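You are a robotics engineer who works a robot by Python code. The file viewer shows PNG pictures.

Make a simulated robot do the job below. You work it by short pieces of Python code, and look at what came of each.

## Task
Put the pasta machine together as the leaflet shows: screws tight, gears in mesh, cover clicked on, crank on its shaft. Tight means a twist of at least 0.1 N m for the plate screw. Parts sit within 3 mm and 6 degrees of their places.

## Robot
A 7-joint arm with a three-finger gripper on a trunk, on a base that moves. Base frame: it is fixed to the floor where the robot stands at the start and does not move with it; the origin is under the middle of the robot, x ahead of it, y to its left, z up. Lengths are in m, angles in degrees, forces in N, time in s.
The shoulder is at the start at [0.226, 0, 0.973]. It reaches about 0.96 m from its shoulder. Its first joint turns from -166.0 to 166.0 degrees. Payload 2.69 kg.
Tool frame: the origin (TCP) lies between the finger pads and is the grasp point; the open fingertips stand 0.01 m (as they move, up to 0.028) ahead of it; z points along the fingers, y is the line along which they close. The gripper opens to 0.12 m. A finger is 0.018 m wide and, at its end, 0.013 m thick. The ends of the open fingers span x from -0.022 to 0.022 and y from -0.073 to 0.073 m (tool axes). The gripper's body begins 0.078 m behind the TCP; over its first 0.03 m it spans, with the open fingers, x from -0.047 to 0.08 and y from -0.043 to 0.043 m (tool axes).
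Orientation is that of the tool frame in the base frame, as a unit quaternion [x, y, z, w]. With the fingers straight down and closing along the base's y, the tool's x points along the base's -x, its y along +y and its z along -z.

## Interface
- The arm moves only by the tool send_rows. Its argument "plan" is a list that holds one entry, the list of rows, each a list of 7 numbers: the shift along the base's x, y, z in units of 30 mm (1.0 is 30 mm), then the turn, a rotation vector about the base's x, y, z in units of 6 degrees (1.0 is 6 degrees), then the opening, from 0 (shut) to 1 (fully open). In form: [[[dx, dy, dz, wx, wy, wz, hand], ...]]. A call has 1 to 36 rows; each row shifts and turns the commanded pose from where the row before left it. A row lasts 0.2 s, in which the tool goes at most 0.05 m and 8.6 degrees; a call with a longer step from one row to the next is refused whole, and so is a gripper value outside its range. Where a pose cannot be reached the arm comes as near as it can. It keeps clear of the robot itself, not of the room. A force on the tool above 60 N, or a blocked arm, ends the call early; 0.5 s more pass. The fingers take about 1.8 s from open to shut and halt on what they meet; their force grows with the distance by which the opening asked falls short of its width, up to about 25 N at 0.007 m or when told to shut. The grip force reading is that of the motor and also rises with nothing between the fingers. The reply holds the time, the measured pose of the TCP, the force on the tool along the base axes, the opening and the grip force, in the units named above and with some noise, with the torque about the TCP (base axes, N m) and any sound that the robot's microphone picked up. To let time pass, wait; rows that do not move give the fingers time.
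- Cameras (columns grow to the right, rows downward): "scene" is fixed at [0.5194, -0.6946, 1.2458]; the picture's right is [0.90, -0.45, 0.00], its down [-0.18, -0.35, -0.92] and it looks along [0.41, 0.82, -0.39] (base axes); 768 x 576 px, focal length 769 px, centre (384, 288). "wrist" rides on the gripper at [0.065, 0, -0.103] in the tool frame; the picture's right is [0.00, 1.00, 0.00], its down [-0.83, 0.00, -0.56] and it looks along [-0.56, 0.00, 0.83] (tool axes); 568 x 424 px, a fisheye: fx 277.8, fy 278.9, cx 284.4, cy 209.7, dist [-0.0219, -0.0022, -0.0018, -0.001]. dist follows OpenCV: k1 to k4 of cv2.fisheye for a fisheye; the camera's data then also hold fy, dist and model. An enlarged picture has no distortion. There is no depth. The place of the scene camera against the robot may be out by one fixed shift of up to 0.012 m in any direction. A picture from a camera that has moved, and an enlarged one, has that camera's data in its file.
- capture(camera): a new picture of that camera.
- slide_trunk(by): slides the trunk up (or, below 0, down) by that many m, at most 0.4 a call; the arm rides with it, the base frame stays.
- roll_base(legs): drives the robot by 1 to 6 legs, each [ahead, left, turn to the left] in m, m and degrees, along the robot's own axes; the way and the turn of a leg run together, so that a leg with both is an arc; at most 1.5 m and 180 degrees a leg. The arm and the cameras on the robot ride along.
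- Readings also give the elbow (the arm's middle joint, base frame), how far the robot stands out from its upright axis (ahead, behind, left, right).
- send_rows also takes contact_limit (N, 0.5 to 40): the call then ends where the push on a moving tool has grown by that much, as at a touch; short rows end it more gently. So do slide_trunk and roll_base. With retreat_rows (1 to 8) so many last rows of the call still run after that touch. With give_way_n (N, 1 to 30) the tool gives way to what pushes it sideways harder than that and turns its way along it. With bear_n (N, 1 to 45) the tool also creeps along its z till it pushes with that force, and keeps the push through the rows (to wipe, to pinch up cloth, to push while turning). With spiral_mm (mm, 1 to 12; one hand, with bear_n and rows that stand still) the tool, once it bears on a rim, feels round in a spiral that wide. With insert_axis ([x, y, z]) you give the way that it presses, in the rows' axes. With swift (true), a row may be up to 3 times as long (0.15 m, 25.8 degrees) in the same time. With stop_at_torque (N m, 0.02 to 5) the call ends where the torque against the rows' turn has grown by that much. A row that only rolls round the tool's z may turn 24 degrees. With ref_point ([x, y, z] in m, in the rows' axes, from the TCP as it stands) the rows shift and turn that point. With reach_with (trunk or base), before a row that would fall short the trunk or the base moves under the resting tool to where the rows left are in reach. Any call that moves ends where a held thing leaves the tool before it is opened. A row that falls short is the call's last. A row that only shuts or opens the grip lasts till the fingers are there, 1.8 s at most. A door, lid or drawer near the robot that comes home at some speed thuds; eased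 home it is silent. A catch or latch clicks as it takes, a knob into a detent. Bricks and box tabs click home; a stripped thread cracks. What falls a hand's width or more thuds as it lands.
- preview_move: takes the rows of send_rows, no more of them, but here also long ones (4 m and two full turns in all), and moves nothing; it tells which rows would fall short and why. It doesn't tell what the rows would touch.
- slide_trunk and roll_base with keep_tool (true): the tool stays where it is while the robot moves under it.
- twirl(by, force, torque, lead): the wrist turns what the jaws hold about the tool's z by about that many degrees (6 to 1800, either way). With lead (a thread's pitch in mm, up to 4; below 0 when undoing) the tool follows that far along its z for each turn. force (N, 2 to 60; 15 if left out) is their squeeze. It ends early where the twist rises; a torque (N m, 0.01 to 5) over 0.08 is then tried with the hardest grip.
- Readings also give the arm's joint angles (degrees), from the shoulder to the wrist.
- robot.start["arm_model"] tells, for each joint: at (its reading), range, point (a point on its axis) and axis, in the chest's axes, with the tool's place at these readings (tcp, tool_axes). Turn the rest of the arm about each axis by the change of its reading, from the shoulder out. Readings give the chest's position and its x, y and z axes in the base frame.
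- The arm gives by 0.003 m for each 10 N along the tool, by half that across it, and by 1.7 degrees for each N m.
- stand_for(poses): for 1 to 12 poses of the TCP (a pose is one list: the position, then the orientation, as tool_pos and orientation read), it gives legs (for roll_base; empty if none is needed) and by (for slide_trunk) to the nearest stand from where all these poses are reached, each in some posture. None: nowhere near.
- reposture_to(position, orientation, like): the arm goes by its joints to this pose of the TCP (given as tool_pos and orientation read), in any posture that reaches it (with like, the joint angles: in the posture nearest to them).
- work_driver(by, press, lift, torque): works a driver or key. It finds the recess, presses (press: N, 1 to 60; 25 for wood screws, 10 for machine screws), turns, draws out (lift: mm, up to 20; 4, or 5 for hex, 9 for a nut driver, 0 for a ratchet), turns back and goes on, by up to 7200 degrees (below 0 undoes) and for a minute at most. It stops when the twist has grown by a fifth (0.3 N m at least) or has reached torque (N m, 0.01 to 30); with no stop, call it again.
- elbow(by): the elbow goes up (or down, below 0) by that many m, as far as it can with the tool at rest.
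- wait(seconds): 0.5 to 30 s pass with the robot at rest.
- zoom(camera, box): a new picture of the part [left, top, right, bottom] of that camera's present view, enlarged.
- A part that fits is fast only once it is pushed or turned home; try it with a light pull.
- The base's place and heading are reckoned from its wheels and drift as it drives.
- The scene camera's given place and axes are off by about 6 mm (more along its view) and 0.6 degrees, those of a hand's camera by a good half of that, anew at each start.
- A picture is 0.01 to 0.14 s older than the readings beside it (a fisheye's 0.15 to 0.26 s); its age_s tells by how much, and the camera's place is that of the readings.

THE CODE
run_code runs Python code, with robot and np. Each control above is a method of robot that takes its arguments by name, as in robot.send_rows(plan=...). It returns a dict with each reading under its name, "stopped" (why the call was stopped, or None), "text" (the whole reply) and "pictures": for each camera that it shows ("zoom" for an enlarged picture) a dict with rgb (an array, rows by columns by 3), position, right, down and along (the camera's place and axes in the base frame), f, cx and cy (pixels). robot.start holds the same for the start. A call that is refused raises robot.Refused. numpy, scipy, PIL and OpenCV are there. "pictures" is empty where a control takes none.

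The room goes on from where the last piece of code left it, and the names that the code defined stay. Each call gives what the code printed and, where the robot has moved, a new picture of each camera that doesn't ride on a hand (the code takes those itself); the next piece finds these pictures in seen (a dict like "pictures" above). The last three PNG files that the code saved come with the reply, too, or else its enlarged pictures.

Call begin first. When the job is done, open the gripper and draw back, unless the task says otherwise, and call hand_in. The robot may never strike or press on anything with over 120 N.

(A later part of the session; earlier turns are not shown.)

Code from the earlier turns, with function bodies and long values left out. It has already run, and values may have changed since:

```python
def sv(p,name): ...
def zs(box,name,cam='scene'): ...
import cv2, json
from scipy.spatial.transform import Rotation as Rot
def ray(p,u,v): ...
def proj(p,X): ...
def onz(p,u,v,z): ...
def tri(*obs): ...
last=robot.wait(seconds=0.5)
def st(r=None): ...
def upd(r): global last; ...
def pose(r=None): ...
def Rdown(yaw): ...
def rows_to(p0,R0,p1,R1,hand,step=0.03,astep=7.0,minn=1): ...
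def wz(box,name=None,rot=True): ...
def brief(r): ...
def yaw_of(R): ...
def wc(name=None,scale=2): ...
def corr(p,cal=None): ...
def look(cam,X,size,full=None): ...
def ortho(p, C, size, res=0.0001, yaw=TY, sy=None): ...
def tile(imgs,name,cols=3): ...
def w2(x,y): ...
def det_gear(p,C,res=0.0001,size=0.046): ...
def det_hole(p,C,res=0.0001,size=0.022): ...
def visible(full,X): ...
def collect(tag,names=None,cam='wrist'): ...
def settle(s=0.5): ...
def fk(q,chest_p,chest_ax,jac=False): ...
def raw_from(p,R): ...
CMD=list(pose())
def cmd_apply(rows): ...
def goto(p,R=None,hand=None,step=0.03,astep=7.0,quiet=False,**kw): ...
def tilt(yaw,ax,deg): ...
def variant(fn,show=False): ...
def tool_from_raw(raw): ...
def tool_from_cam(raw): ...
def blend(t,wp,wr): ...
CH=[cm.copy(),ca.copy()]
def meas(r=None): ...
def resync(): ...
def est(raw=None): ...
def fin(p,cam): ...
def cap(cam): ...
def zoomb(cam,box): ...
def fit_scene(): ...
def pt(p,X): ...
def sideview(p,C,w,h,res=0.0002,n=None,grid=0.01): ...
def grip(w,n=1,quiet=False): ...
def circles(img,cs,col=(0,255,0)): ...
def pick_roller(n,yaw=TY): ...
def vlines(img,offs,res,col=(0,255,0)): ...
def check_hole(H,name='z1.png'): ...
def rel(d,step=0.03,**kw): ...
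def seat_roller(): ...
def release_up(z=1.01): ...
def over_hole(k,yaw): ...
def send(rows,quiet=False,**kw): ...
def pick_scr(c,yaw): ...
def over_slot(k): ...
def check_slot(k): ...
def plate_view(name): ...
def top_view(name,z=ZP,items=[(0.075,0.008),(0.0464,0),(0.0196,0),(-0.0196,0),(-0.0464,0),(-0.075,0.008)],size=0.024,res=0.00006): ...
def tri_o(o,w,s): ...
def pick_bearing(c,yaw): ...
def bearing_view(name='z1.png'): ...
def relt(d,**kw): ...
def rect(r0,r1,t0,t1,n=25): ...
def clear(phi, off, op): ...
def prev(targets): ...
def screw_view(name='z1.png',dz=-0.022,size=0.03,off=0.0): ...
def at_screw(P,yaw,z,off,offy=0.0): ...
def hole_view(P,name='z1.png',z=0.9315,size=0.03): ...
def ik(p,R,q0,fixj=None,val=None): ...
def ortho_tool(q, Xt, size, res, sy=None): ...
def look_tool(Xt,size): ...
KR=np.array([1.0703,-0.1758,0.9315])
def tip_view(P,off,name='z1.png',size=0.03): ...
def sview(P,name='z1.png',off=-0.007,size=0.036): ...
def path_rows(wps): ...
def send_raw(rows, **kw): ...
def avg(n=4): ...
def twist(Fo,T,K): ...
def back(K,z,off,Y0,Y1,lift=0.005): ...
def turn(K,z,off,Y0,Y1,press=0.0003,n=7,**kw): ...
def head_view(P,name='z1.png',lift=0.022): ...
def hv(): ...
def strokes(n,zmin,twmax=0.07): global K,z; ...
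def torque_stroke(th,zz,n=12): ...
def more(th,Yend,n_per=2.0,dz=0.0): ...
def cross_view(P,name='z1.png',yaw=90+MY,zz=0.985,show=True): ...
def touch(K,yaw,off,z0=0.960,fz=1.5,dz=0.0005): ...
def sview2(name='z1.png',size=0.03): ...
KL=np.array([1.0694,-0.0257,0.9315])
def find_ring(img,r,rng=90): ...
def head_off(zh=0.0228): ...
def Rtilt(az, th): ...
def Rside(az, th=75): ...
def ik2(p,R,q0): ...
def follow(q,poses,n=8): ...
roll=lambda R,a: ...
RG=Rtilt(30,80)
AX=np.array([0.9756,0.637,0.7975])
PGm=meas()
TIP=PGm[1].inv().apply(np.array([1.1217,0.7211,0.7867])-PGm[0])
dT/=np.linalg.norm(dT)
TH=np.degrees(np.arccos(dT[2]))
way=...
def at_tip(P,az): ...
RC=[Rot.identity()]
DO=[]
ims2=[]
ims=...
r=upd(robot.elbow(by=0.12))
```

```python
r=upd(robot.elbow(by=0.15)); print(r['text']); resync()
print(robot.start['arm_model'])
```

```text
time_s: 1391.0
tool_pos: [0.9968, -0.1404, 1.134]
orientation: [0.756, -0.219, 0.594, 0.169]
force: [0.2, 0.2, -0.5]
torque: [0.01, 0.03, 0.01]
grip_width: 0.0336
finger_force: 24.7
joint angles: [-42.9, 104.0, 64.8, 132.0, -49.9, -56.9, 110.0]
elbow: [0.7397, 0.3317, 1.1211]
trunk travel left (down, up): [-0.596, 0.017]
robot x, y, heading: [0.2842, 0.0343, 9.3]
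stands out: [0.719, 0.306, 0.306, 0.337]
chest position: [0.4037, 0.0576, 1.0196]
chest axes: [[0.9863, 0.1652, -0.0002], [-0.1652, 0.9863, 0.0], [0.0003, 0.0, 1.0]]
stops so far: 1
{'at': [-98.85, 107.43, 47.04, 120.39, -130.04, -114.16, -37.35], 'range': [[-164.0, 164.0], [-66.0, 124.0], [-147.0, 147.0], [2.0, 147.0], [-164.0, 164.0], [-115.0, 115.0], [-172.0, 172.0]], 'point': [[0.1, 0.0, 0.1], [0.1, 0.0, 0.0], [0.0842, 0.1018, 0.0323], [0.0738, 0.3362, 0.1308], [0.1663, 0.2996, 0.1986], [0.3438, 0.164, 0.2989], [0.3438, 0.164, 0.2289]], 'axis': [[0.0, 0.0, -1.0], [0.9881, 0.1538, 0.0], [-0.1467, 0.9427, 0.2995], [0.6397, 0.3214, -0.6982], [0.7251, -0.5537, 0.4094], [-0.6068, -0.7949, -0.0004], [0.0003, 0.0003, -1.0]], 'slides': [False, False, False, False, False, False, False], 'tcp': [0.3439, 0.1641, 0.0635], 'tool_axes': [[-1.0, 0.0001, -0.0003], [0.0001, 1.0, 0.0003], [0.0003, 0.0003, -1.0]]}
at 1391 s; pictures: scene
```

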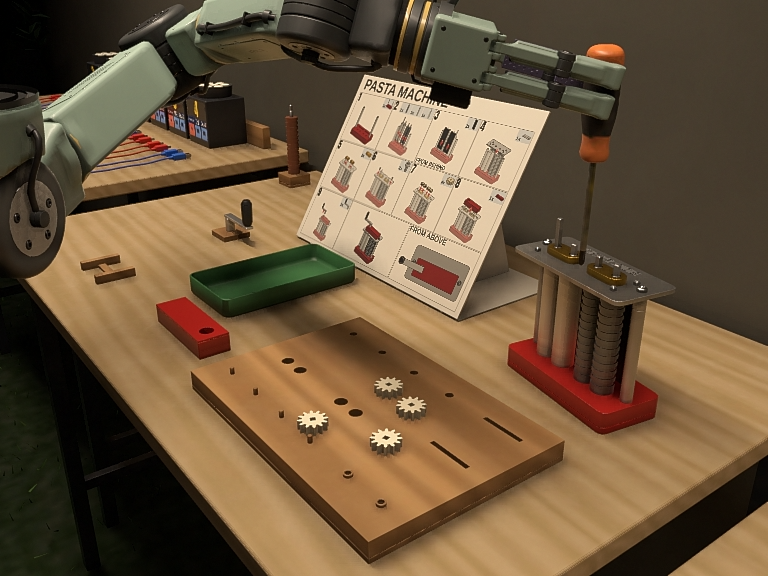

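```python
CH[0]=np.array(last['chest position']); CH[1]=np.array(last['chest axes'])
q0=np.array(last['joint angles'])
print(fk(q0,CH[0],CH[1])[0], meas()[0])
np.set_printoptions(precision=4,suppress=True,linewidth=200)
for nm,K in (('R',KR),('L',KL)):
    print(nm,K)
    q=q0.copy()
    P=np.array([K[0],K[1],0.94])
    poses=[at_tip(P,a) for a in (-32,-45,-55,-65,-75,-85,-95,-105)]
    follow(q,poses)
    print()
    poses=[at_tip(P,a) for a in (-32,-15,0,15,25)]
    follow(q,poses)
```

```text
[ 0.9959 -0.1419  1.1335] [ 0.9963 -0.1413  1.1337]
R [ 1.0703 -0.1758  0.9315]
[-36. 102.  72. 123. -44. -53. 111.] 0.0 [0.77 0.3  1.11]
[-41. 102.  73. 118. -59. -34. 129.] 0.0 [0.75 0.32 1.11]
[-43. 104.  76. 113. -86. -22. 157.] 0.0 [0.74 0.33 1.11]
[-38.  89.  67. 111. -90. -36. 172.] 15.93 [0.77 0.32 1.03]
[-37.  87.  65. 110. -90. -38. 172.] 43.17 [0.78 0.31 1.01]
[-34.  83.  61. 110. -90. -43. 172.] 69.48 [0.78 0.3  0.99]
[-28.  76.  52. 107. -90. -55. 172.] 91.84 [0.8  0.27 0.95]
[-13.  67.  33. 100. -90. -77. 172.] 100.2 [0.83 0.19 0.91]

[-36. 102.  72. 123. -44. -53. 111.] 0.0 [0.77 0.3  1.11]
[-26. 107.  75. 122. -38. -76.  97.] 0.0 [0.8  0.25 1.14]
[-16. 112.  79. 117. -38. -94.  89.] 0.0 [0.82 0.19 1.16]
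[  -5.  114.   84.  108.  -39. -108.   83.] 0.0 [0.83 0.12 1.17]
[   2.  116.   89.  100.  -42. -115.   79.] 0.0 [0.83 0.08 1.18]
L [ 1.0694 -0.0257  0.9315]
[-59.  98.  69. 126. -61. -39. 131.] 0.0 [0.66 0.39 1.08]
[-60.  95.  69. 119. -91. -30. 166.] 0.0 [0.66 0.4  1.06]
[-54.  83.  61. 117. -90. -43. 172.] 21.06 [0.69 0.38 0.99]
[-51.  79.  57. 116. -90. -49. 172.] 46.6 [0.71 0.37 0.97]
[-43.  72.  48. 113. -90. -61. 172.] 67.93 [0.73 0.34 0.93]
[-28.  64.  29. 107. -90. -82. 172.] 76.88 [0.78 0.26 0.89]
[  -6.   61.    2.   96.  -90. -106.  172.] 91.77 [0.82 0.16 0.88]
[   3.   63.  -11.   88.  -94. -115.  172.] 109.07 [0.84 0.12 0.89]

[-59.  98.  69. 126. -61. -39. 131.] 0.0 [0.66 0.39 1.08]
[-52. 100.  68. 131. -43. -63. 109.] 0.0 [0.7  0.37 1.1 ]
[-42. 106.  71. 130. -39. -83.  96.] 0.0 [0.74 0.32 1.13]
[ -32.  111.   76.  124.  -40. -100.   87.] 0.0 [0.77 0.27 1.16]
[ -24.  113.   79.  119.  -41. -110.   82.] 0.0 [0.79 0.23 1.17]
at 1391 s; pictures: none, as the robot has not moved
```

```python
ch0=CH[0].copy()
hd=np.radians(9.3); A_=np.array([np.cos(hd),np.sin(hd),0]); L_=np.array([-np.sin(hd),np.cos(hd),0])
for back,left in ((0.2,0),(0.2,-0.1),(0.25,-0.12)):
    CH[0]=ch0-back*A_+left*L_
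    print('back',back,left)
    for nm,K,azs in (('R',KR,(-32,-10,10,28)),('L',KL,(-20,0,18))):
        print(nm)
        P=np.array([K[0],K[1],0.94])
        follow(q0.copy(),[at_tip(P,a) for a in azs])
CH[0]=ch0
ps=seen['scene']
```

```text
back 0.2 0
R
[-24. 102.  81.  84. -62. -31. 140.] 0.0 [0.62 0.21 1.1 ]
[-16. 102.  81.  87. -35. -57. 112.] 0.0 [0.64 0.16 1.1 ]
[ -4. 104.  85.  78. -29. -78. 101.] 0.0 [0.65 0.09 1.11]
[ 10. 105.  90.  60. -27. -91.  98.] 0.0 [0.65 0.   1.11]
L
[-39. 100.  78.  91. -56. -35. 134.] 0.0 [0.57 0.28 1.09]
[-31. 101.  79.  93. -35. -60. 111.] 0.0 [0.6  0.24 1.1 ]
[-20. 104.  82.  87. -29. -79. 101.] 0.0 [0.62 0.19 1.11]
back 0.2 -0.1
R
[-37. 101.  79.  89. -74. -28. 153.] 0.0 [0.59 0.18 1.09]
[-31.  99.  76.  96. -38. -54. 117.] 0.0 [0.61 0.14 1.09]
[-20. 103.  80.  91. -29. -77. 103.] 0.0 [0.64 0.08 1.1 ]
[ -7. 104.  85.  79. -27. -93.  97.] 0.0 [0.66 0.01 1.11]
L
[-50. 100.  77.  92. -70. -30. 150.] 0.0 [0.53 0.23 1.09]
[-44.  98.  75.  98. -39. -54. 118.] 0.0 [0.56 0.21 1.08]
[-34. 101.  78.  95. -30. -75. 105.] 0.0 [0.6  0.16 1.1 ]
back 0.25 -0.12
R
[-33.  97.  76.  77. -86. -29. 172.] 0.0 [0.56 0.13 1.07]
[-29.  98.  76.  86. -41. -48. 124.] 0.0 [0.58 0.11 1.08]
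[-19. 100.  79.  82. -28. -70. 108.] 0.0 [0.6  0.05 1.09]
[ -6. 102.  83.  69. -24. -86. 102.] 0.0 [ 0.62 -0.02  1.1 ]
L
[-44.  97.  76.  79. -81. -29. 167.] 0.0 [0.51 0.18 1.07]
[-40.  97.  75.  87. -41. -48. 125.] 0.0 [0.53 0.16 1.07]
[-32.  99.  78.  84. -29. -68. 110.] 0.0 [0.56 0.12 1.09]
(p, u, v, z)
at 1391 s; pictures: none, as the robot has not moved
```

```python
r=upd(robot.roll_base(legs=[[-0.22,0,0]])); print(r['text']); resync()
CH[0]=np.array(last['chest position']); CH[1]=np.array(last['chest axes'])
```

```text
time_s: 1393.1
tool_pos: [0.7817, -0.1733, 1.1328]
orientation: [0.757, -0.216, 0.594, 0.166]
force: [0.4, -0.5, -0.9]
torque: [-0.03, 0.01, -0.02]
grip_width: 0.0336
finger_force: 25.0
joint angles: [-42.9, 103.9, 64.8, 132.0, -49.9, -57.0, 110.1]
elbow: [0.5229, 0.2937, 1.1229]
trunk travel left (down, up): [-0.597, 0.016]
robot x, y, heading: [0.065, 0.0024, 9.7]
stands out: [0.72, 0.306, 0.306, 0.337]
chest position: [0.1892, 0.0238, 1.0186]
chest axes: [[0.986, 0.1666, -0.0003], [-0.1666, 0.986, 0.0], [0.0003, 0.0, 1.0]]
stops so far: 1
at 1393 s; pictures: scene
```

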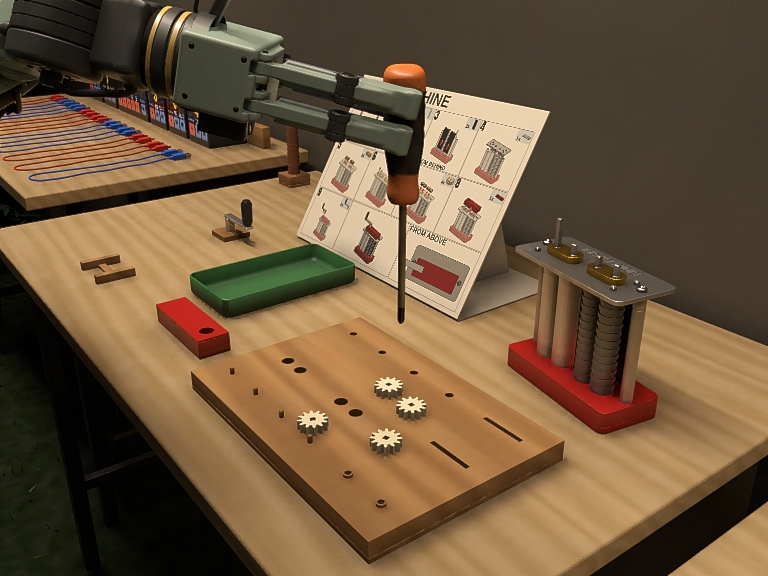

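```python
def el(): return np.array(last['elbow']), last['joint angles']
def tipnow():
    p,R=CMD; return p+R.apply(TIP)
def tip_to(P,az,n=1,**kw):
    p,R=at_tip(P,az); r=goto(p,R,quiet=True,**kw); return r
print(tipnow(), RC[0].as_rotvec(degrees=True))
for P,az in (([0.88,-0.19,0.965],-32),([0.96,-0.19,0.965],-25),([1.02,-0.19,0.965],-15),([1.04,-0.19,0.965],-5),([1.05,-0.19,0.965],5),([1.05,-0.19,0.965],15),([1.05,-0.19,0.965],25)):
    r=tip_to(P,az); print(az,el(),r['stopped'],r['force'])
    if r['stopped'] or 'lean' in r['text'] or last['elbow'][2]<1.0: break
```

```text
[ 0.7963 -0.1812  0.9594] [0. 0. 0.]
-32 (array([0.5476, 0.2682, 1.1186]), [-37.0, 103.8, 70.3, 117.3, -50.2, -49.3, 117.5]) None [0.3, 0.1, -1.1]
-25 (array([0.5769, 0.2296, 1.1144]), [-28.8, 104.1, 74.7, 103.7, -46.4, -49.8, 117.4]) None [0.0, -0.1, -1.2]
-15 (array([0.6086, 0.1782, 1.118 ]), [-19.7, 104.8, 78.4, 91.9, -40.1, -55.8, 112.9]) None [0.1, -0.7, -1.3]
-5 (array([0.6196, 0.1391, 1.1246]), [-12.8, 106.1, 81.1, 85.5, -35.8, -64.5, 108.0]) None [0.1, 0.0, -0.7]
5 (array([0.6273, 0.0996, 1.1304]), [-5.5, 107.1, 83.9, 78.3, -33.1, -73.5, 104.0]) None [-0.5, -0.1, -0.7]
15 (array([0.6313, 0.0528, 1.1294]), [1.7, 107.6, 86.6, 70.7, -31.2, -82.0, 101.2]) None [-0.3, 0.5, -0.4]
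25 (array([0.6267, 0.0035, 1.126 ]), [10.1, 107.5, 89.6, 60.0, -29.0, -88.8, 99.5]) None [0.3, 0.7, -1.2]
at 1400 s; pictures: scene
```

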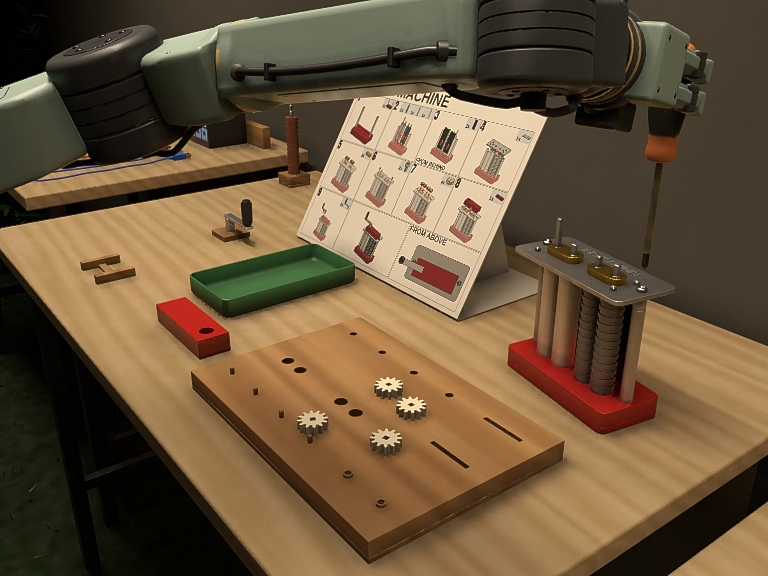

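```python
r=tip_to([KR[0],KR[1],0.95],25,step=0.01); brief(r); print(el())
settle()
def two_views(P,size=0.05,name='tv.png'):
    s=look('scene',P,size); w=look('wrist',P,size)
    ims=[]
    for p in (s,w):
        im=p['rgb'].copy()
        for X,c in ((tipnow(),(0,255,0)),(np.array([*P[:2],0.9355]),(255,0,255))):
            u,v=proj(p,X); cv2.drawMarker(im,(int(u),int(v)),c,cv2.MARKER_CROSS,9,1)
        ims.append(im)
    tile(ims,name,2); print(ims[0].shape,ims[1].shape)
    return s,w
s,w=two_views(np.array([KR[0],KR[1],0.942]))
wc('w.png')
```

```text
t 1401.3 pos [ 1.0555 -0.1829  1.1227] yaw -155.2 F [0.7, -0.2, -0.8] T [-0.02, 0.04, 0.01] w 0.033 ff 24.9 | stops so far: 1
(array([0.6308, 0.0053, 1.1227]), [9.6, 106.7, 91.7, 57.3, -29.5, -85.0, 98.9])
(576, 768, 3) (568, 568, 3)
at 1402 s; pictures: scene, tv.png, w.png
```

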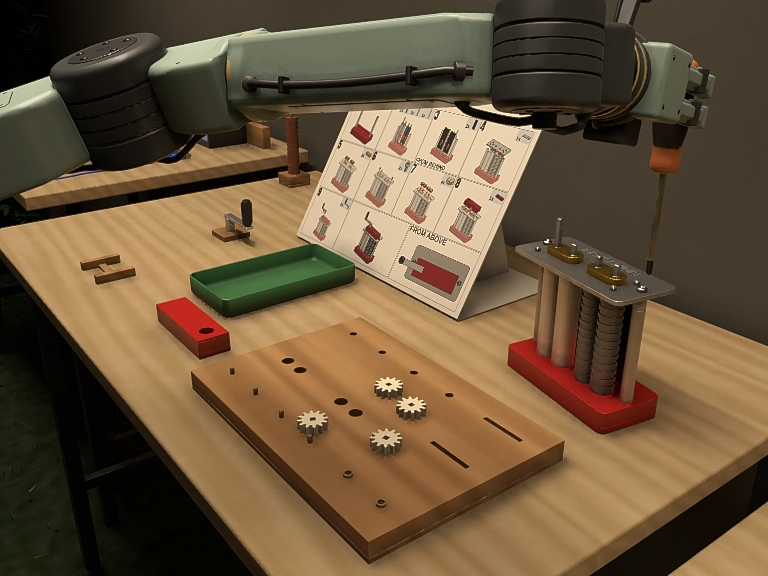

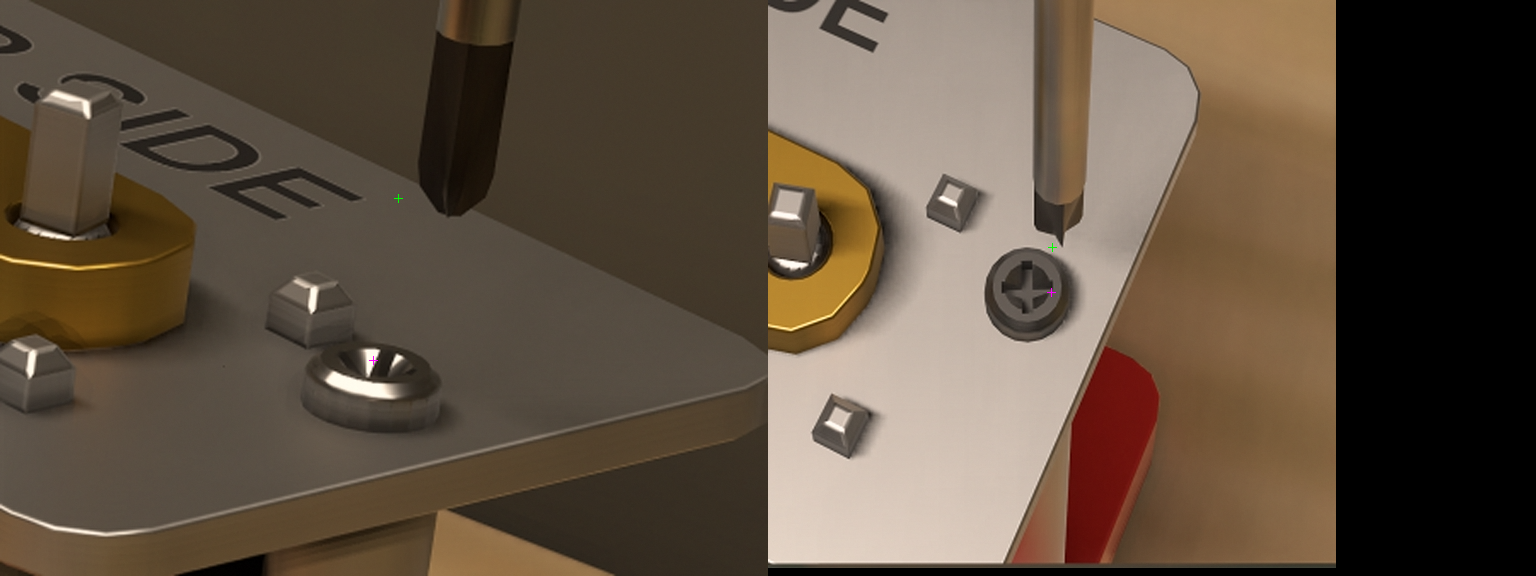

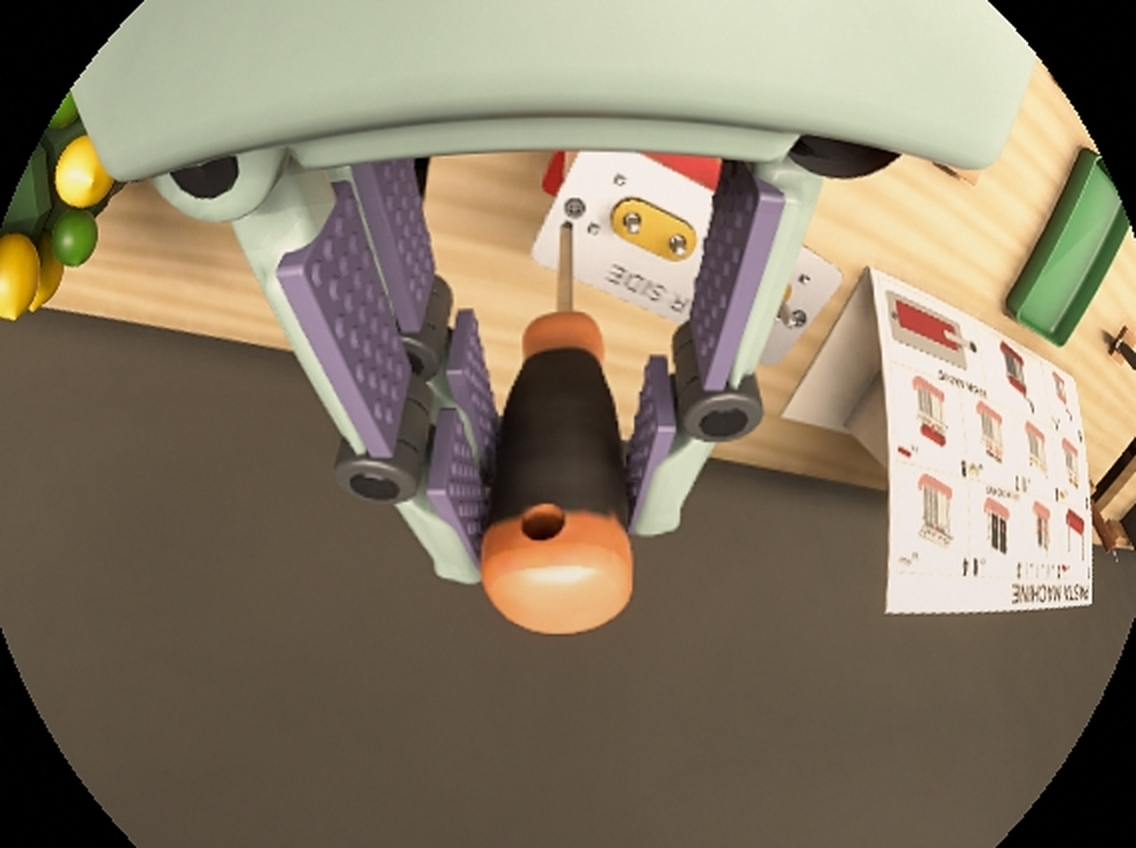

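```python
Xt,e1=tri((s,450,217),(w,1058-768,238)); Xs,e2=tri((s,376,360),(w,1027-768,288))
print(Xt,e1,Xs,e2,(Xt-Xs)*1000, tipnow())
print('screw by wrist only',onz(w,1027-768,288,0.9355),' by scene only',onz(s,376,360,0.9355))
w2=look('wrist',np.array([KR[0]-0.001,KR[1]+0.001,0.942]),0.025); s2=look('scene',np.array([KR[0],KR[1],0.943]),0.03)
tile([s2['rgb'],w2['rgb']],'tv.png',2)
```

```text
[ 1.0736 -0.1765  0.9479] [1.49, 1.49] [ 1.0709 -0.1735  0.9346] [1.39, 1.39] [ 2.6779 -3.0279 13.3767] [ 1.0704 -0.1758  0.9499]
screw by wrist only [ 1.0695 -0.1727  0.9355]  by scene only [ 1.0706 -0.1757  0.9355]
at 1402 s; pictures: tv.png
```

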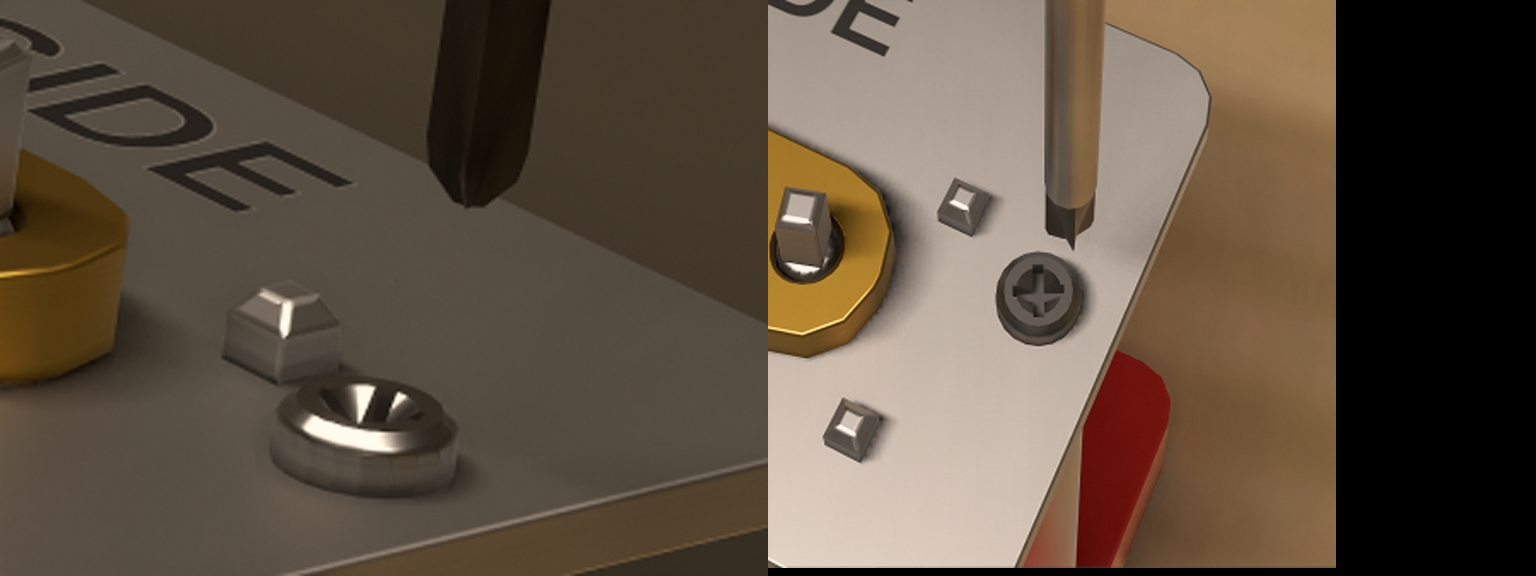

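```python
KRn=onz(w,1027-768,288,0.9355)
real=KRn+(Xt-Xs)
TIP=np.array(TIP)+CMD[1].inv().apply(real-tipnow()); print(TIP, tipnow())
r=tip_to([KRn[0],KRn[1],0.945],17,step=0.004); 
r=tip_to([KRn[0],KRn[1],0.9385],17,step=0.002,contact_limit=3); brief(r); print(el())
settle()
s,w=two_views(np.array([KRn[0],KRn[1],0.939]),0.03)
```

```text
[-0.1648  0.0003  0.0587] [ 1.0722 -0.1758  0.9489]
t 1403.7 pos [ 1.053  -0.177   1.1124] yaw -163.0 F [-0.2, -0.2, 0.0] T [0.0, 0.01, -0.02] w 0.033 ff 24.9 | stops so far: 1
(array([0.6334, 0.0554, 1.1214]), [1.9, 106.2, 89.5, 68.2, -30.1, -80.5, 99.2])
(576, 768, 3) (568, 568, 3)
at 1404 s; pictures: scene, tv.png
```

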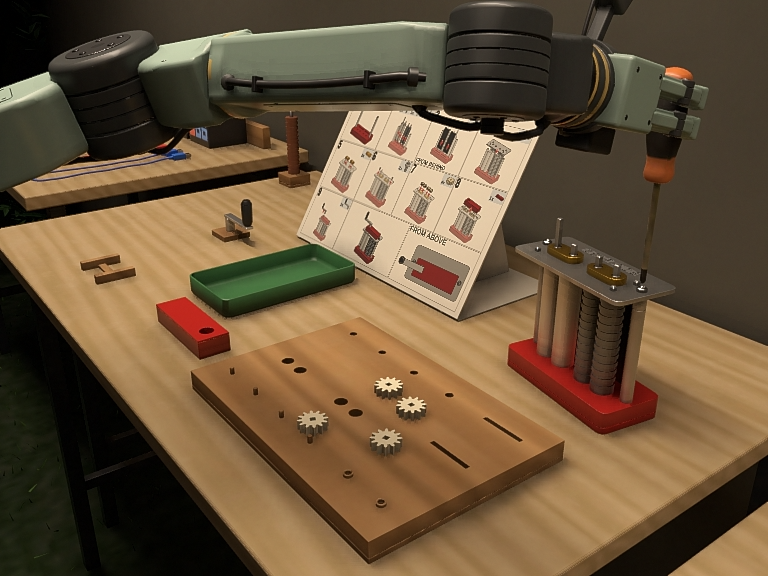

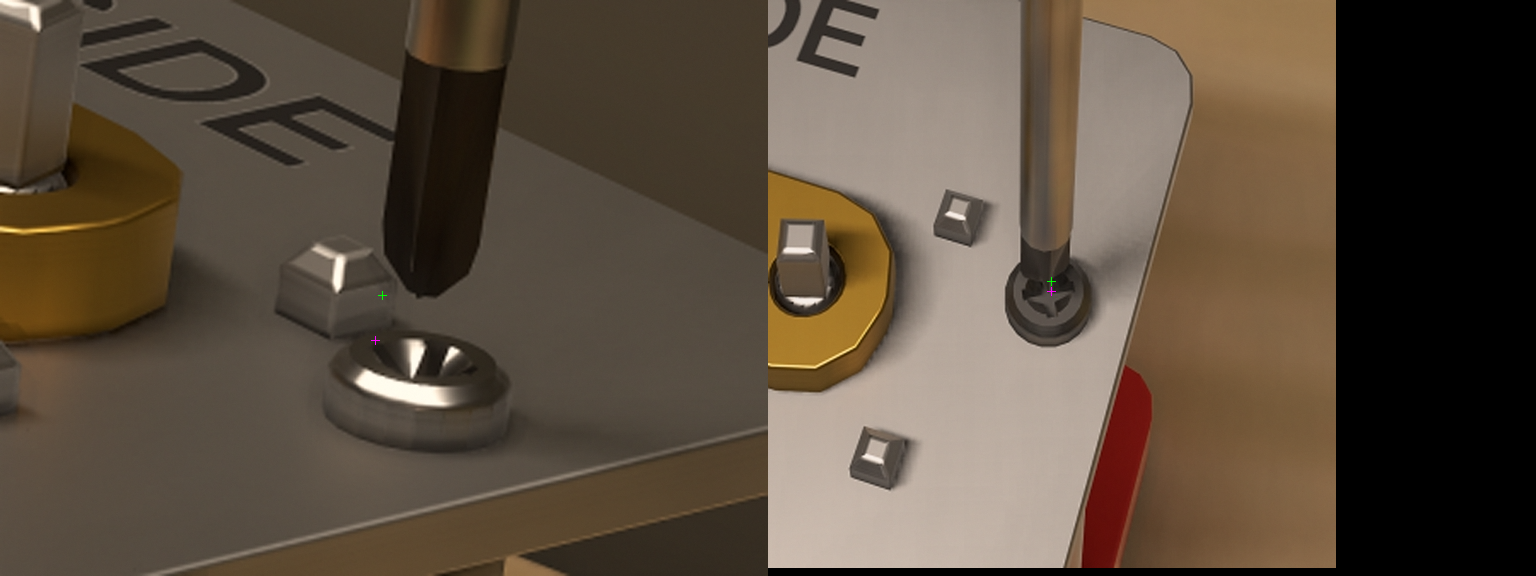

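```python
P0=np.array([KRn[0],KRn[1]-0.0004,0.9385]); tip_to(P0,17,step=0.002)
F0,T0=avg(4); print('free',F0,T0)
r=rel([0,0,-0.009],step=0.001,contact_limit=3); print(tipnow(), meas()[0]+meas()[1].apply(TIP))
F1,T1=avg(2); print(F1-F0,T1-T0)
s,w=two_views(np.array([KRn[0],KRn[1],0.939]),0.03)
```

```text
free [-0.1875 -0.1125 -0.875 ] [-0.0125 -0.015  -0.01  ]
t 1408.5 pos [ 1.0527 -0.1778  1.1063] yaw -163.0 F [-0.5, 0.0, 1.8] T [-0.02, 0.03, 0.02] w 0.033 ff 24.9 | stops so far: 1
[ 1.0695 -0.1731  0.9295] [ 1.0711 -0.172   0.9312]
[0.3375 0.1075 3.22  ] [-0.0575 -0.165   0.03  ]
(576, 768, 3) (568, 568, 3)
at 1410 s; pictures: scene, tv.png
```

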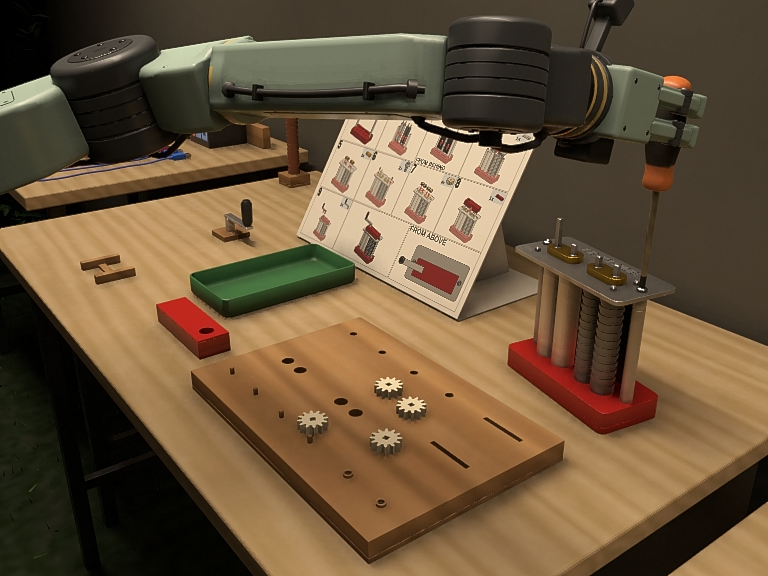

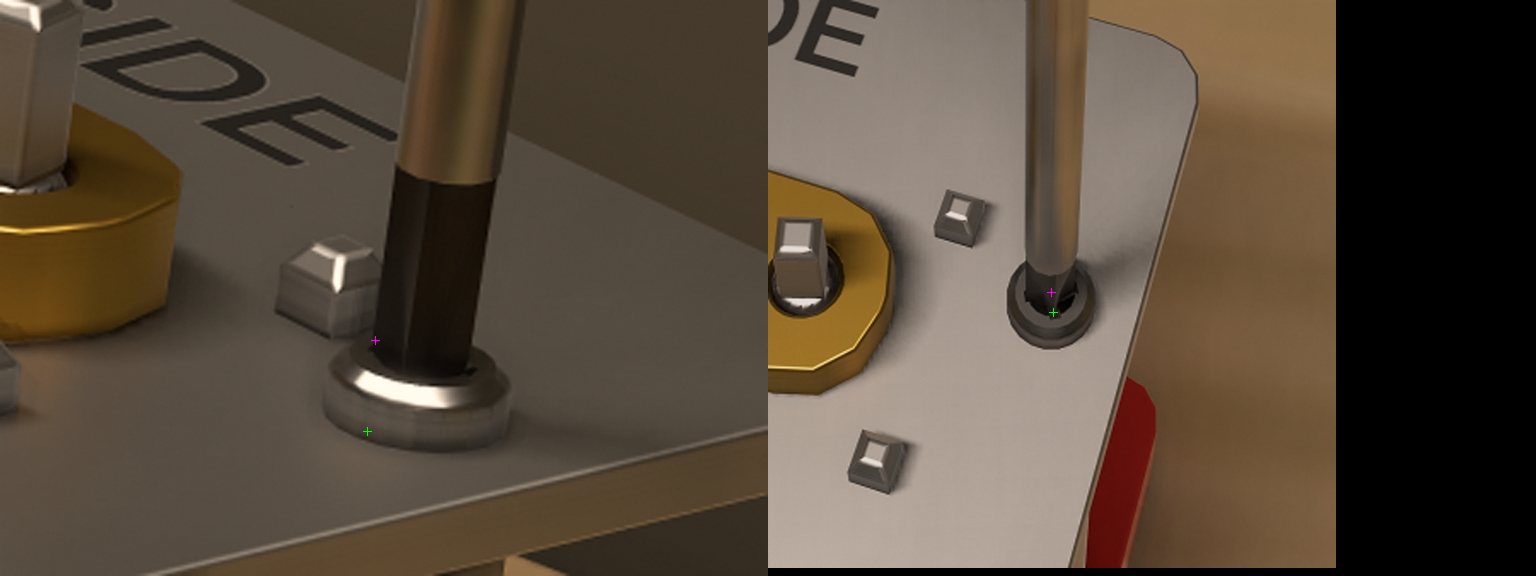

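```python
def tipload(F,T):
    F=np.array(F)-F0; T=np.array(T)-T0; r_=CMD[1].apply(TIP)
    # lateral force from the torque (more exact), twist about the upright driver
    Fx=-(T[1]+r_[0]*F[2])/(-r_[2]); Fy=(T[0]-r_[1]*F[2])/(-r_[2])
    tw=T[2]-(r_[0]*Fy-r_[1]*Fx)
    return np.array([Fx,Fy,F[2]]).round(2), round(float(tw),3)
rel([0.0004,-0.0004,-0.0015],step=0.0005,quiet=True)
print(tipload(*avg(3)))
def turn_tip(deg,per=0.4,**kw):
    n=int(round(abs(deg)/per)); rows=[]; P=tipnow(); p0,R0=CMD[0].copy(),CMD[1]
    pp=p0
    for i in range(n):
        Rz=Rot.from_euler('z',deg*(i+1)/n,degrees=True); p=P+Rz.apply(p0-P)
        rows.append([*((p-pp)/0.03),0,0,deg/n/6,0]); pp=p
    r=upd(robot.send_rows(plan=[rows],**kw))
    if not r['stopped']: cmd_apply(rows)
    return r
```

```text
(array([-0.09,  0.12,  7.  ]), 0.021)
at 1412 s; pictures: scene
```

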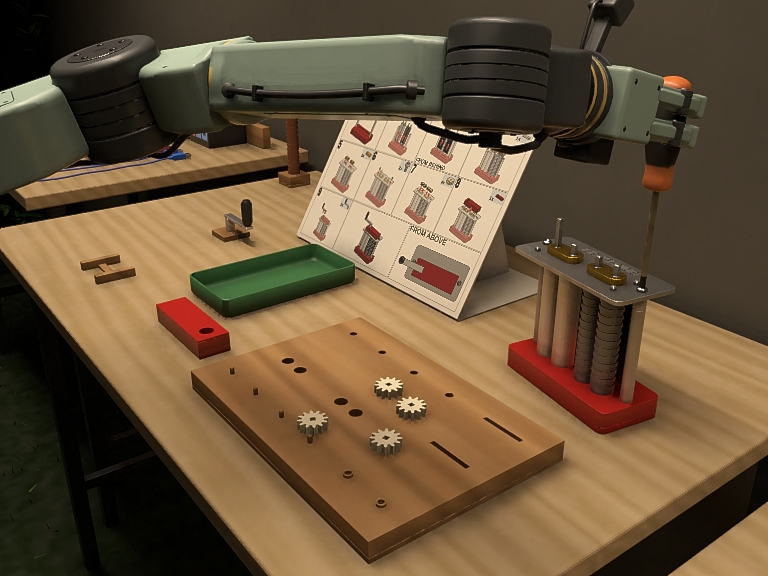

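```python
rel([0,0,-0.001],step=0.0005,quiet=True)
print(tipload(*avg(2)))
def azc(): 
    z=CMD[1].apply([0,0,1]); return np.degrees(np.arctan2(z[1],z[0]))
for i in range(6):
    r=turn_tip(-2,0.4,stop_at_torque=0.2)
    a=tipload(r['force'],r['torque']); b=tipload(*avg(2))
    print('az %.1f'%azc(),r['stopped'],a,b,[l for l in r['text'].split('\n') if 'sound' in l or 'heard' in l])
    if r['stopped'] or b[1]>0.15: break
s,w=two_views(np.array([KRn[0],KRn[1],0.939]),0.03)
```

```text
!! off cmd by [-0.0609 -0.1453  3.9325]
(array([-1.41,  0.32,  8.45]), -0.017)
az 15.0 None (array([-0.59, -0.4 ,  7.38]), 0.014) (array([-1.48, -0.05,  8.19]), -0.011) []
az 13.0 None (array([0.16, 0.53, 7.88]), 0.051) (array([-0.95, -0.42,  8.04]), 0.009) []
az 11.0 None (array([-1.08, -0.54,  8.18]), 0.016) (array([-1.15, -0.54,  8.24]), -0.019) []
az 9.0 None (array([-0.04, -0.69,  9.18]), 0.112) (array([-1.37, -0.28,  8.07]), 0.056) []
az 7.0 None (array([-1.99,  0.45,  7.38]), 0.088) (array([0.3 , 0.25, 7.74]), 0.091) []
az 5.0 None (array([-0.49, -0.04,  7.28]), 0.08) (array([-1.04,  0.19,  7.92]), 0.08) []
(576, 768, 3) (568, 568, 3)
at 1427 s; pictures: scene, tv.png
```

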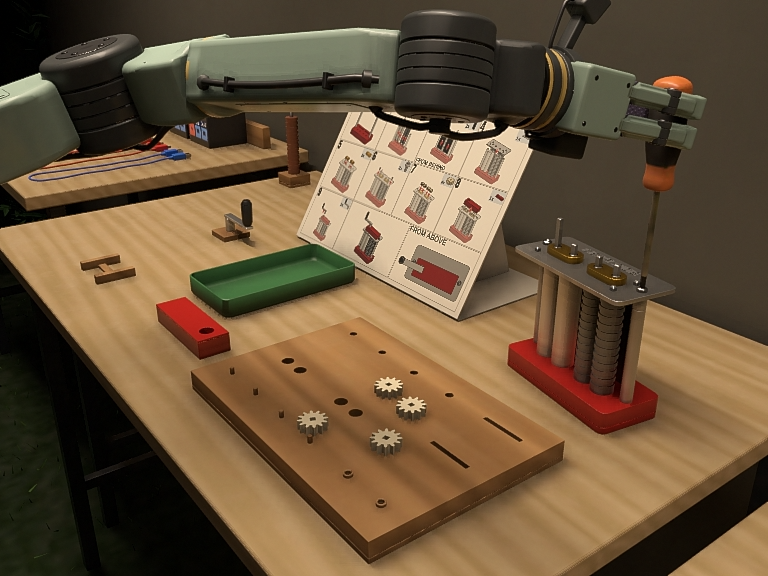

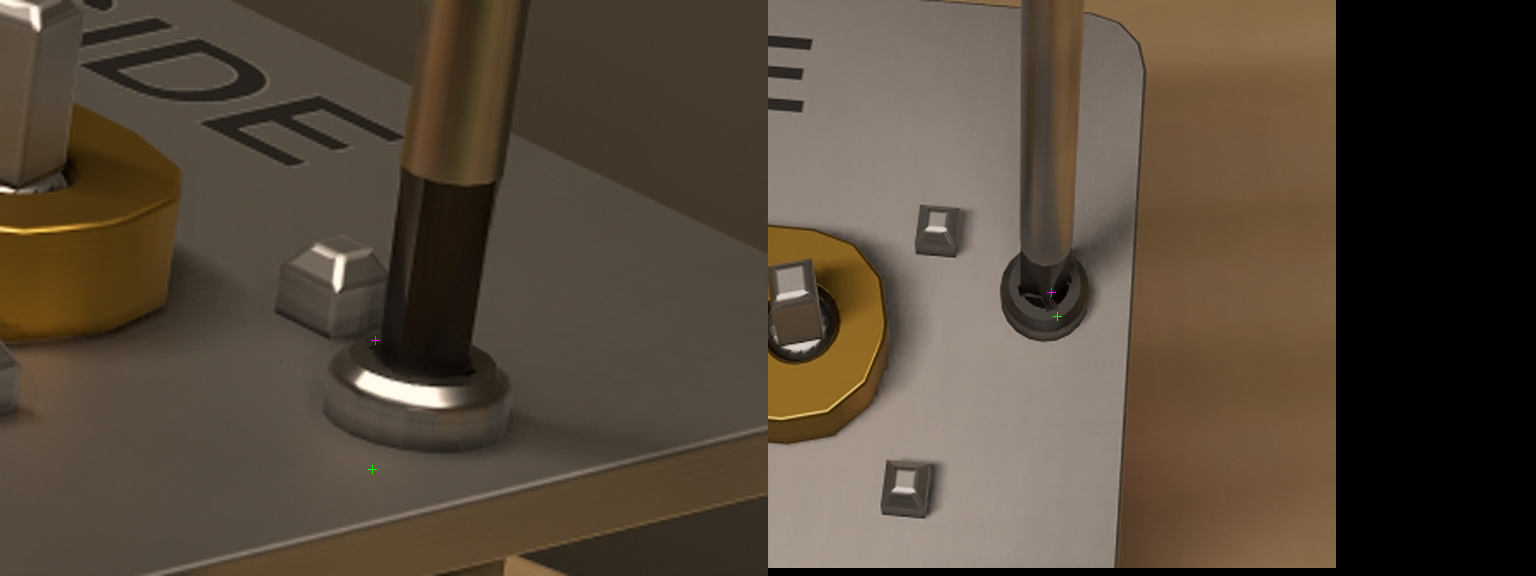

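```python
rel([0.0007,0,-0.0005],step=0.0005,quiet=True)
for i in range(5):
    r=turn_tip(-3,0.5,stop_at_torque=0.15)
    a=tipload(r['force'],r['torque']); b=tipload(*avg(3))
    print('az %.1f'%azc(),r['stopped'],a,b,[l for l in r['text'].split('\n') if 'sound' in l or 'heard' in l],last['elbow'],last['grip_width'])
    if r['stopped'] or b[1]>0.18: break
s,w=two_views(np.array([KRn[0],KRn[1],0.939]),0.03)
```

```text
!! off cmd by [-0.0466 -0.2948  4.2314]
az 2.0 None (array([-0.17, -1.09,  8.07]), 0.099) (array([ 0.09, -0.4 ,  7.65]), 0.051) [] [0.6245, 0.1176, 1.1092] 0.033
az -1.0 None (array([-1.3 , -0.18, 10.18]), 0.134) (array([-0.44, -0.3 ,  9.06]), 0.059) [] [0.6251, 0.1256, 1.1105] 0.033
az -4.0 None (array([-1.06,  0.09,  8.38]), 0.1) (array([-0.24,  0.48,  7.52]), 0.052) [] [0.6226, 0.1387, 1.11] 0.033
az -7.0 None (array([ 1.91, -0.4 ,  7.48]), 0.172) (array([-0.58, -0.08,  8.26]), 0.03) [] [0.6212, 0.1465, 1.1065] 0.033
az -10.0 None (array([-1.34, -0.42, 10.18]), 0.112) (array([-1.1 , -0.26,  9.44]), 0.088) [] [0.6163, 0.1573, 1.1061] 0.033
(576, 768, 3) (568, 568, 3)
at 1445 s; pictures: scene, tv.png
```

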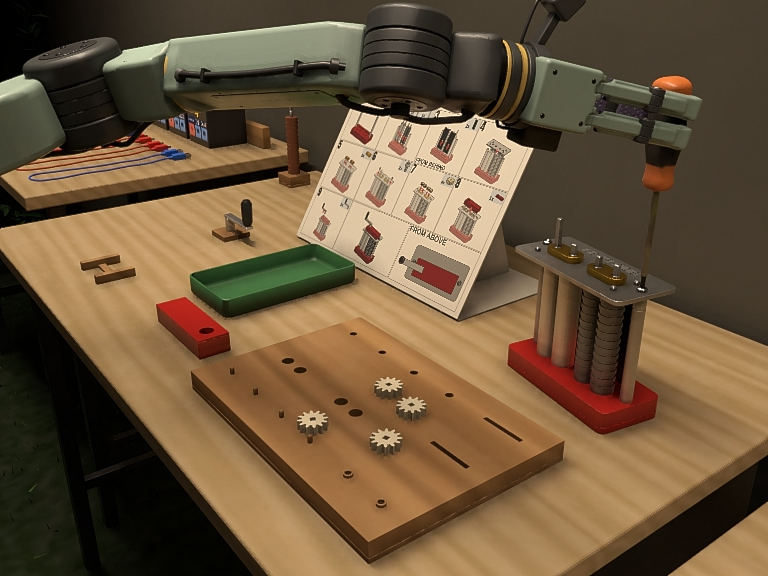

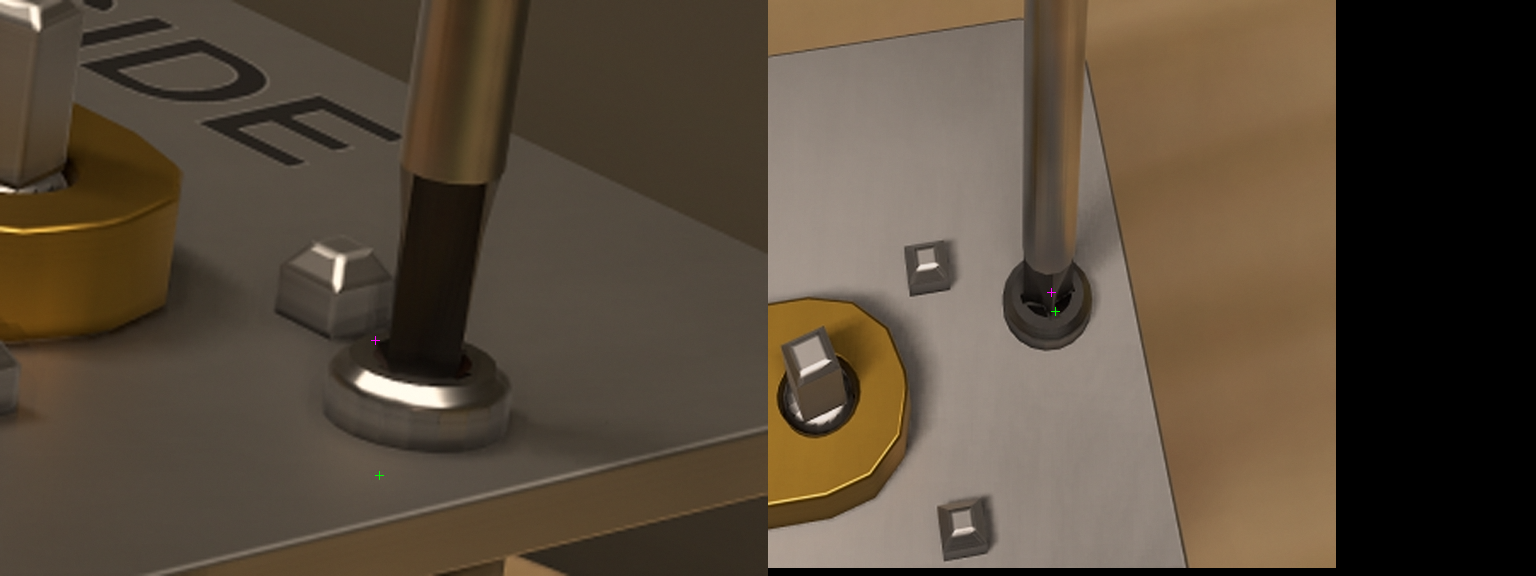

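```python
for i in range(4):
    r=turn_tip(-5,1.0,stop_at_torque=0.15)
    a=tipload(r['force'],r['torque']); b=tipload(*avg(2))
    print('az %.1f'%azc(),r['stopped'],a,b,last['elbow'],last['joint angles'])
    if r['stopped']: print(r['text']); break
s,w=two_views(np.array([KRn[0],KRn[1],0.939]),0.03)
```

```text
az -10.0 stopped in row 5: the torque grew by the amount asked; the commanded pose is now the measured one (array([-0.53,  0.47,  2.68]), 0.034) (array([-1.47,  0.6 ,  3.5 ]), 0.054) [0.6166, 0.1704, 1.104] [-17.7, 102.9, 83.4, 83.7, -38.2, -48.6, 113.6]
time_s: 1446.9
tool_pos: [1.0528, -0.1688, 1.1067]
orientation: [0.78, -0.098, 0.614, 0.075]
force: [0.3, 0.0, 1.8]
torque: [0.06, 0.03, 0.03]
grip_width: 0.033
finger_force: 25.0
joint angles: [-17.8, 102.9, 83.4, 83.7, -38.2, -48.5, 113.7]
elbow: [0.6153, 0.1688, 1.1064]
joints allow a turn about the tool's z of: [80.0, -360.0]
trunk travel left (down, up): [-0.598, 0.016]
robot x, y, heading: [0.0646, 0.0023, 9.7]
stands out: [0.986, 0.306, 0.306, 0.374]
chest position: [0.1875, 0.0247, 1.0201]
chest axes: [[0.986, 0.1666, 0.0003], [-0.1666, 0.986, -0.0002], [-0.0003, 0.0001, 1.0]]
stops so far: 1
stopped in row 5: the torque grew by the amount asked; the commanded pose is now the measured one
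(576, 768, 3) (568, 568, 3)
at 1448 s; pictures: scene, tv.png
```

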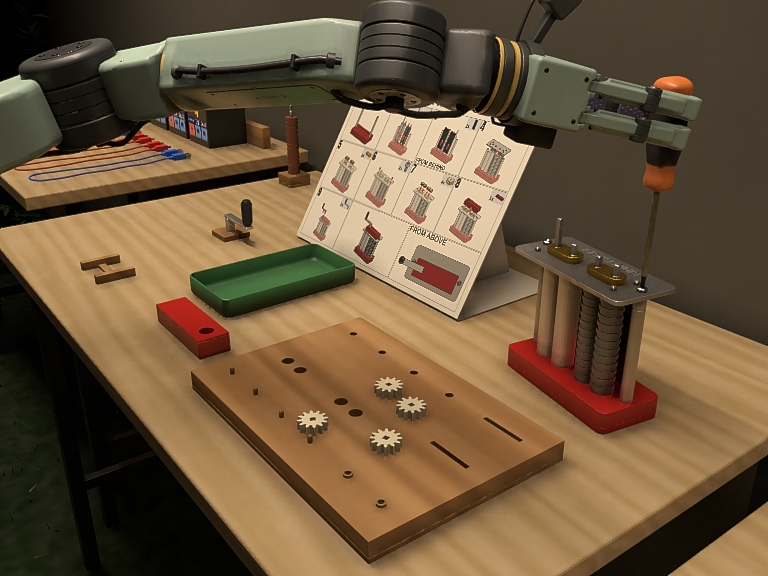

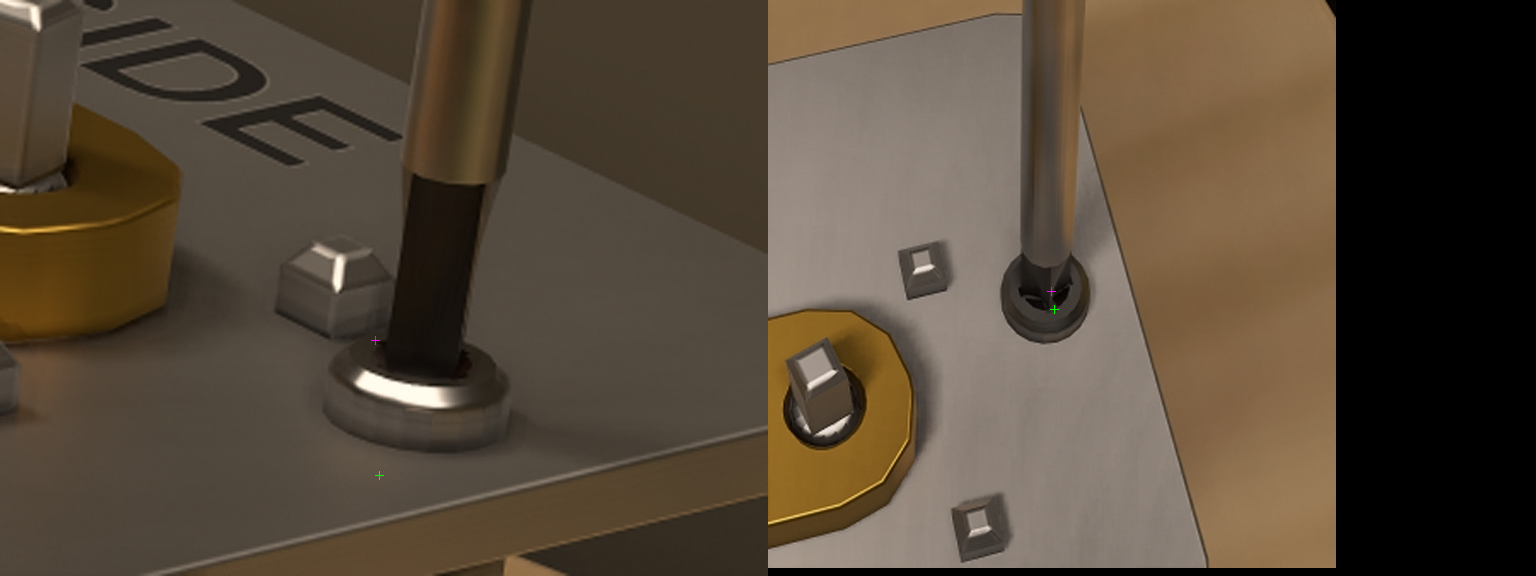

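```python
resync(); print(azc(), tipnow())
rel([0.0005,0,-0.0025],step=0.0007,quiet=True)
print(tipload(*avg(3)))
r=turn_tip(-10,1.0,stop_at_torque=0.17)
print(r['stopped'], tipload(r['force'],r['torque']))
if r['stopped']: resync()
print(azc(), el(), tipload(*avg(2)))
```

```text
-14.058887945961908 [ 1.0714 -0.1735  0.9307]
(array([ 0.19, -0.05,  6.54]), 0.107)
None (array([-0.93, -0.31,  5.88]), 0.142)
-24.058887945961906 (array([0.6041, 0.1929, 1.1006]), [-21.6, 102.4, 83.4, 82.9, -47.6, -35.9, 124.3]) (array([-1.72, -0.03,  6.28]), 0.118)
at 1455 s; pictures: scene
```

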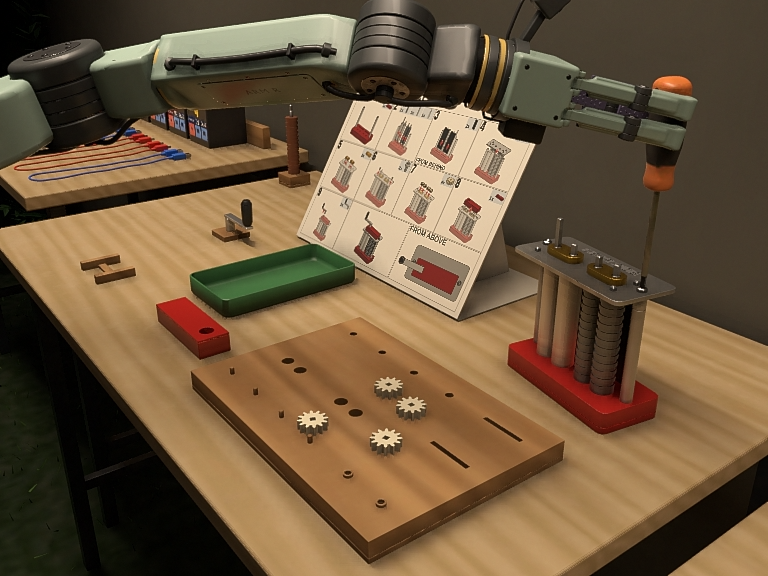

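```python
s_old=s
s,w=two_views(np.array([KRn[0],KRn[1],0.939]),0.03)
```

```text
(576, 768, 3) (568, 568, 3)
at 1455 s; pictures: tv.png
```

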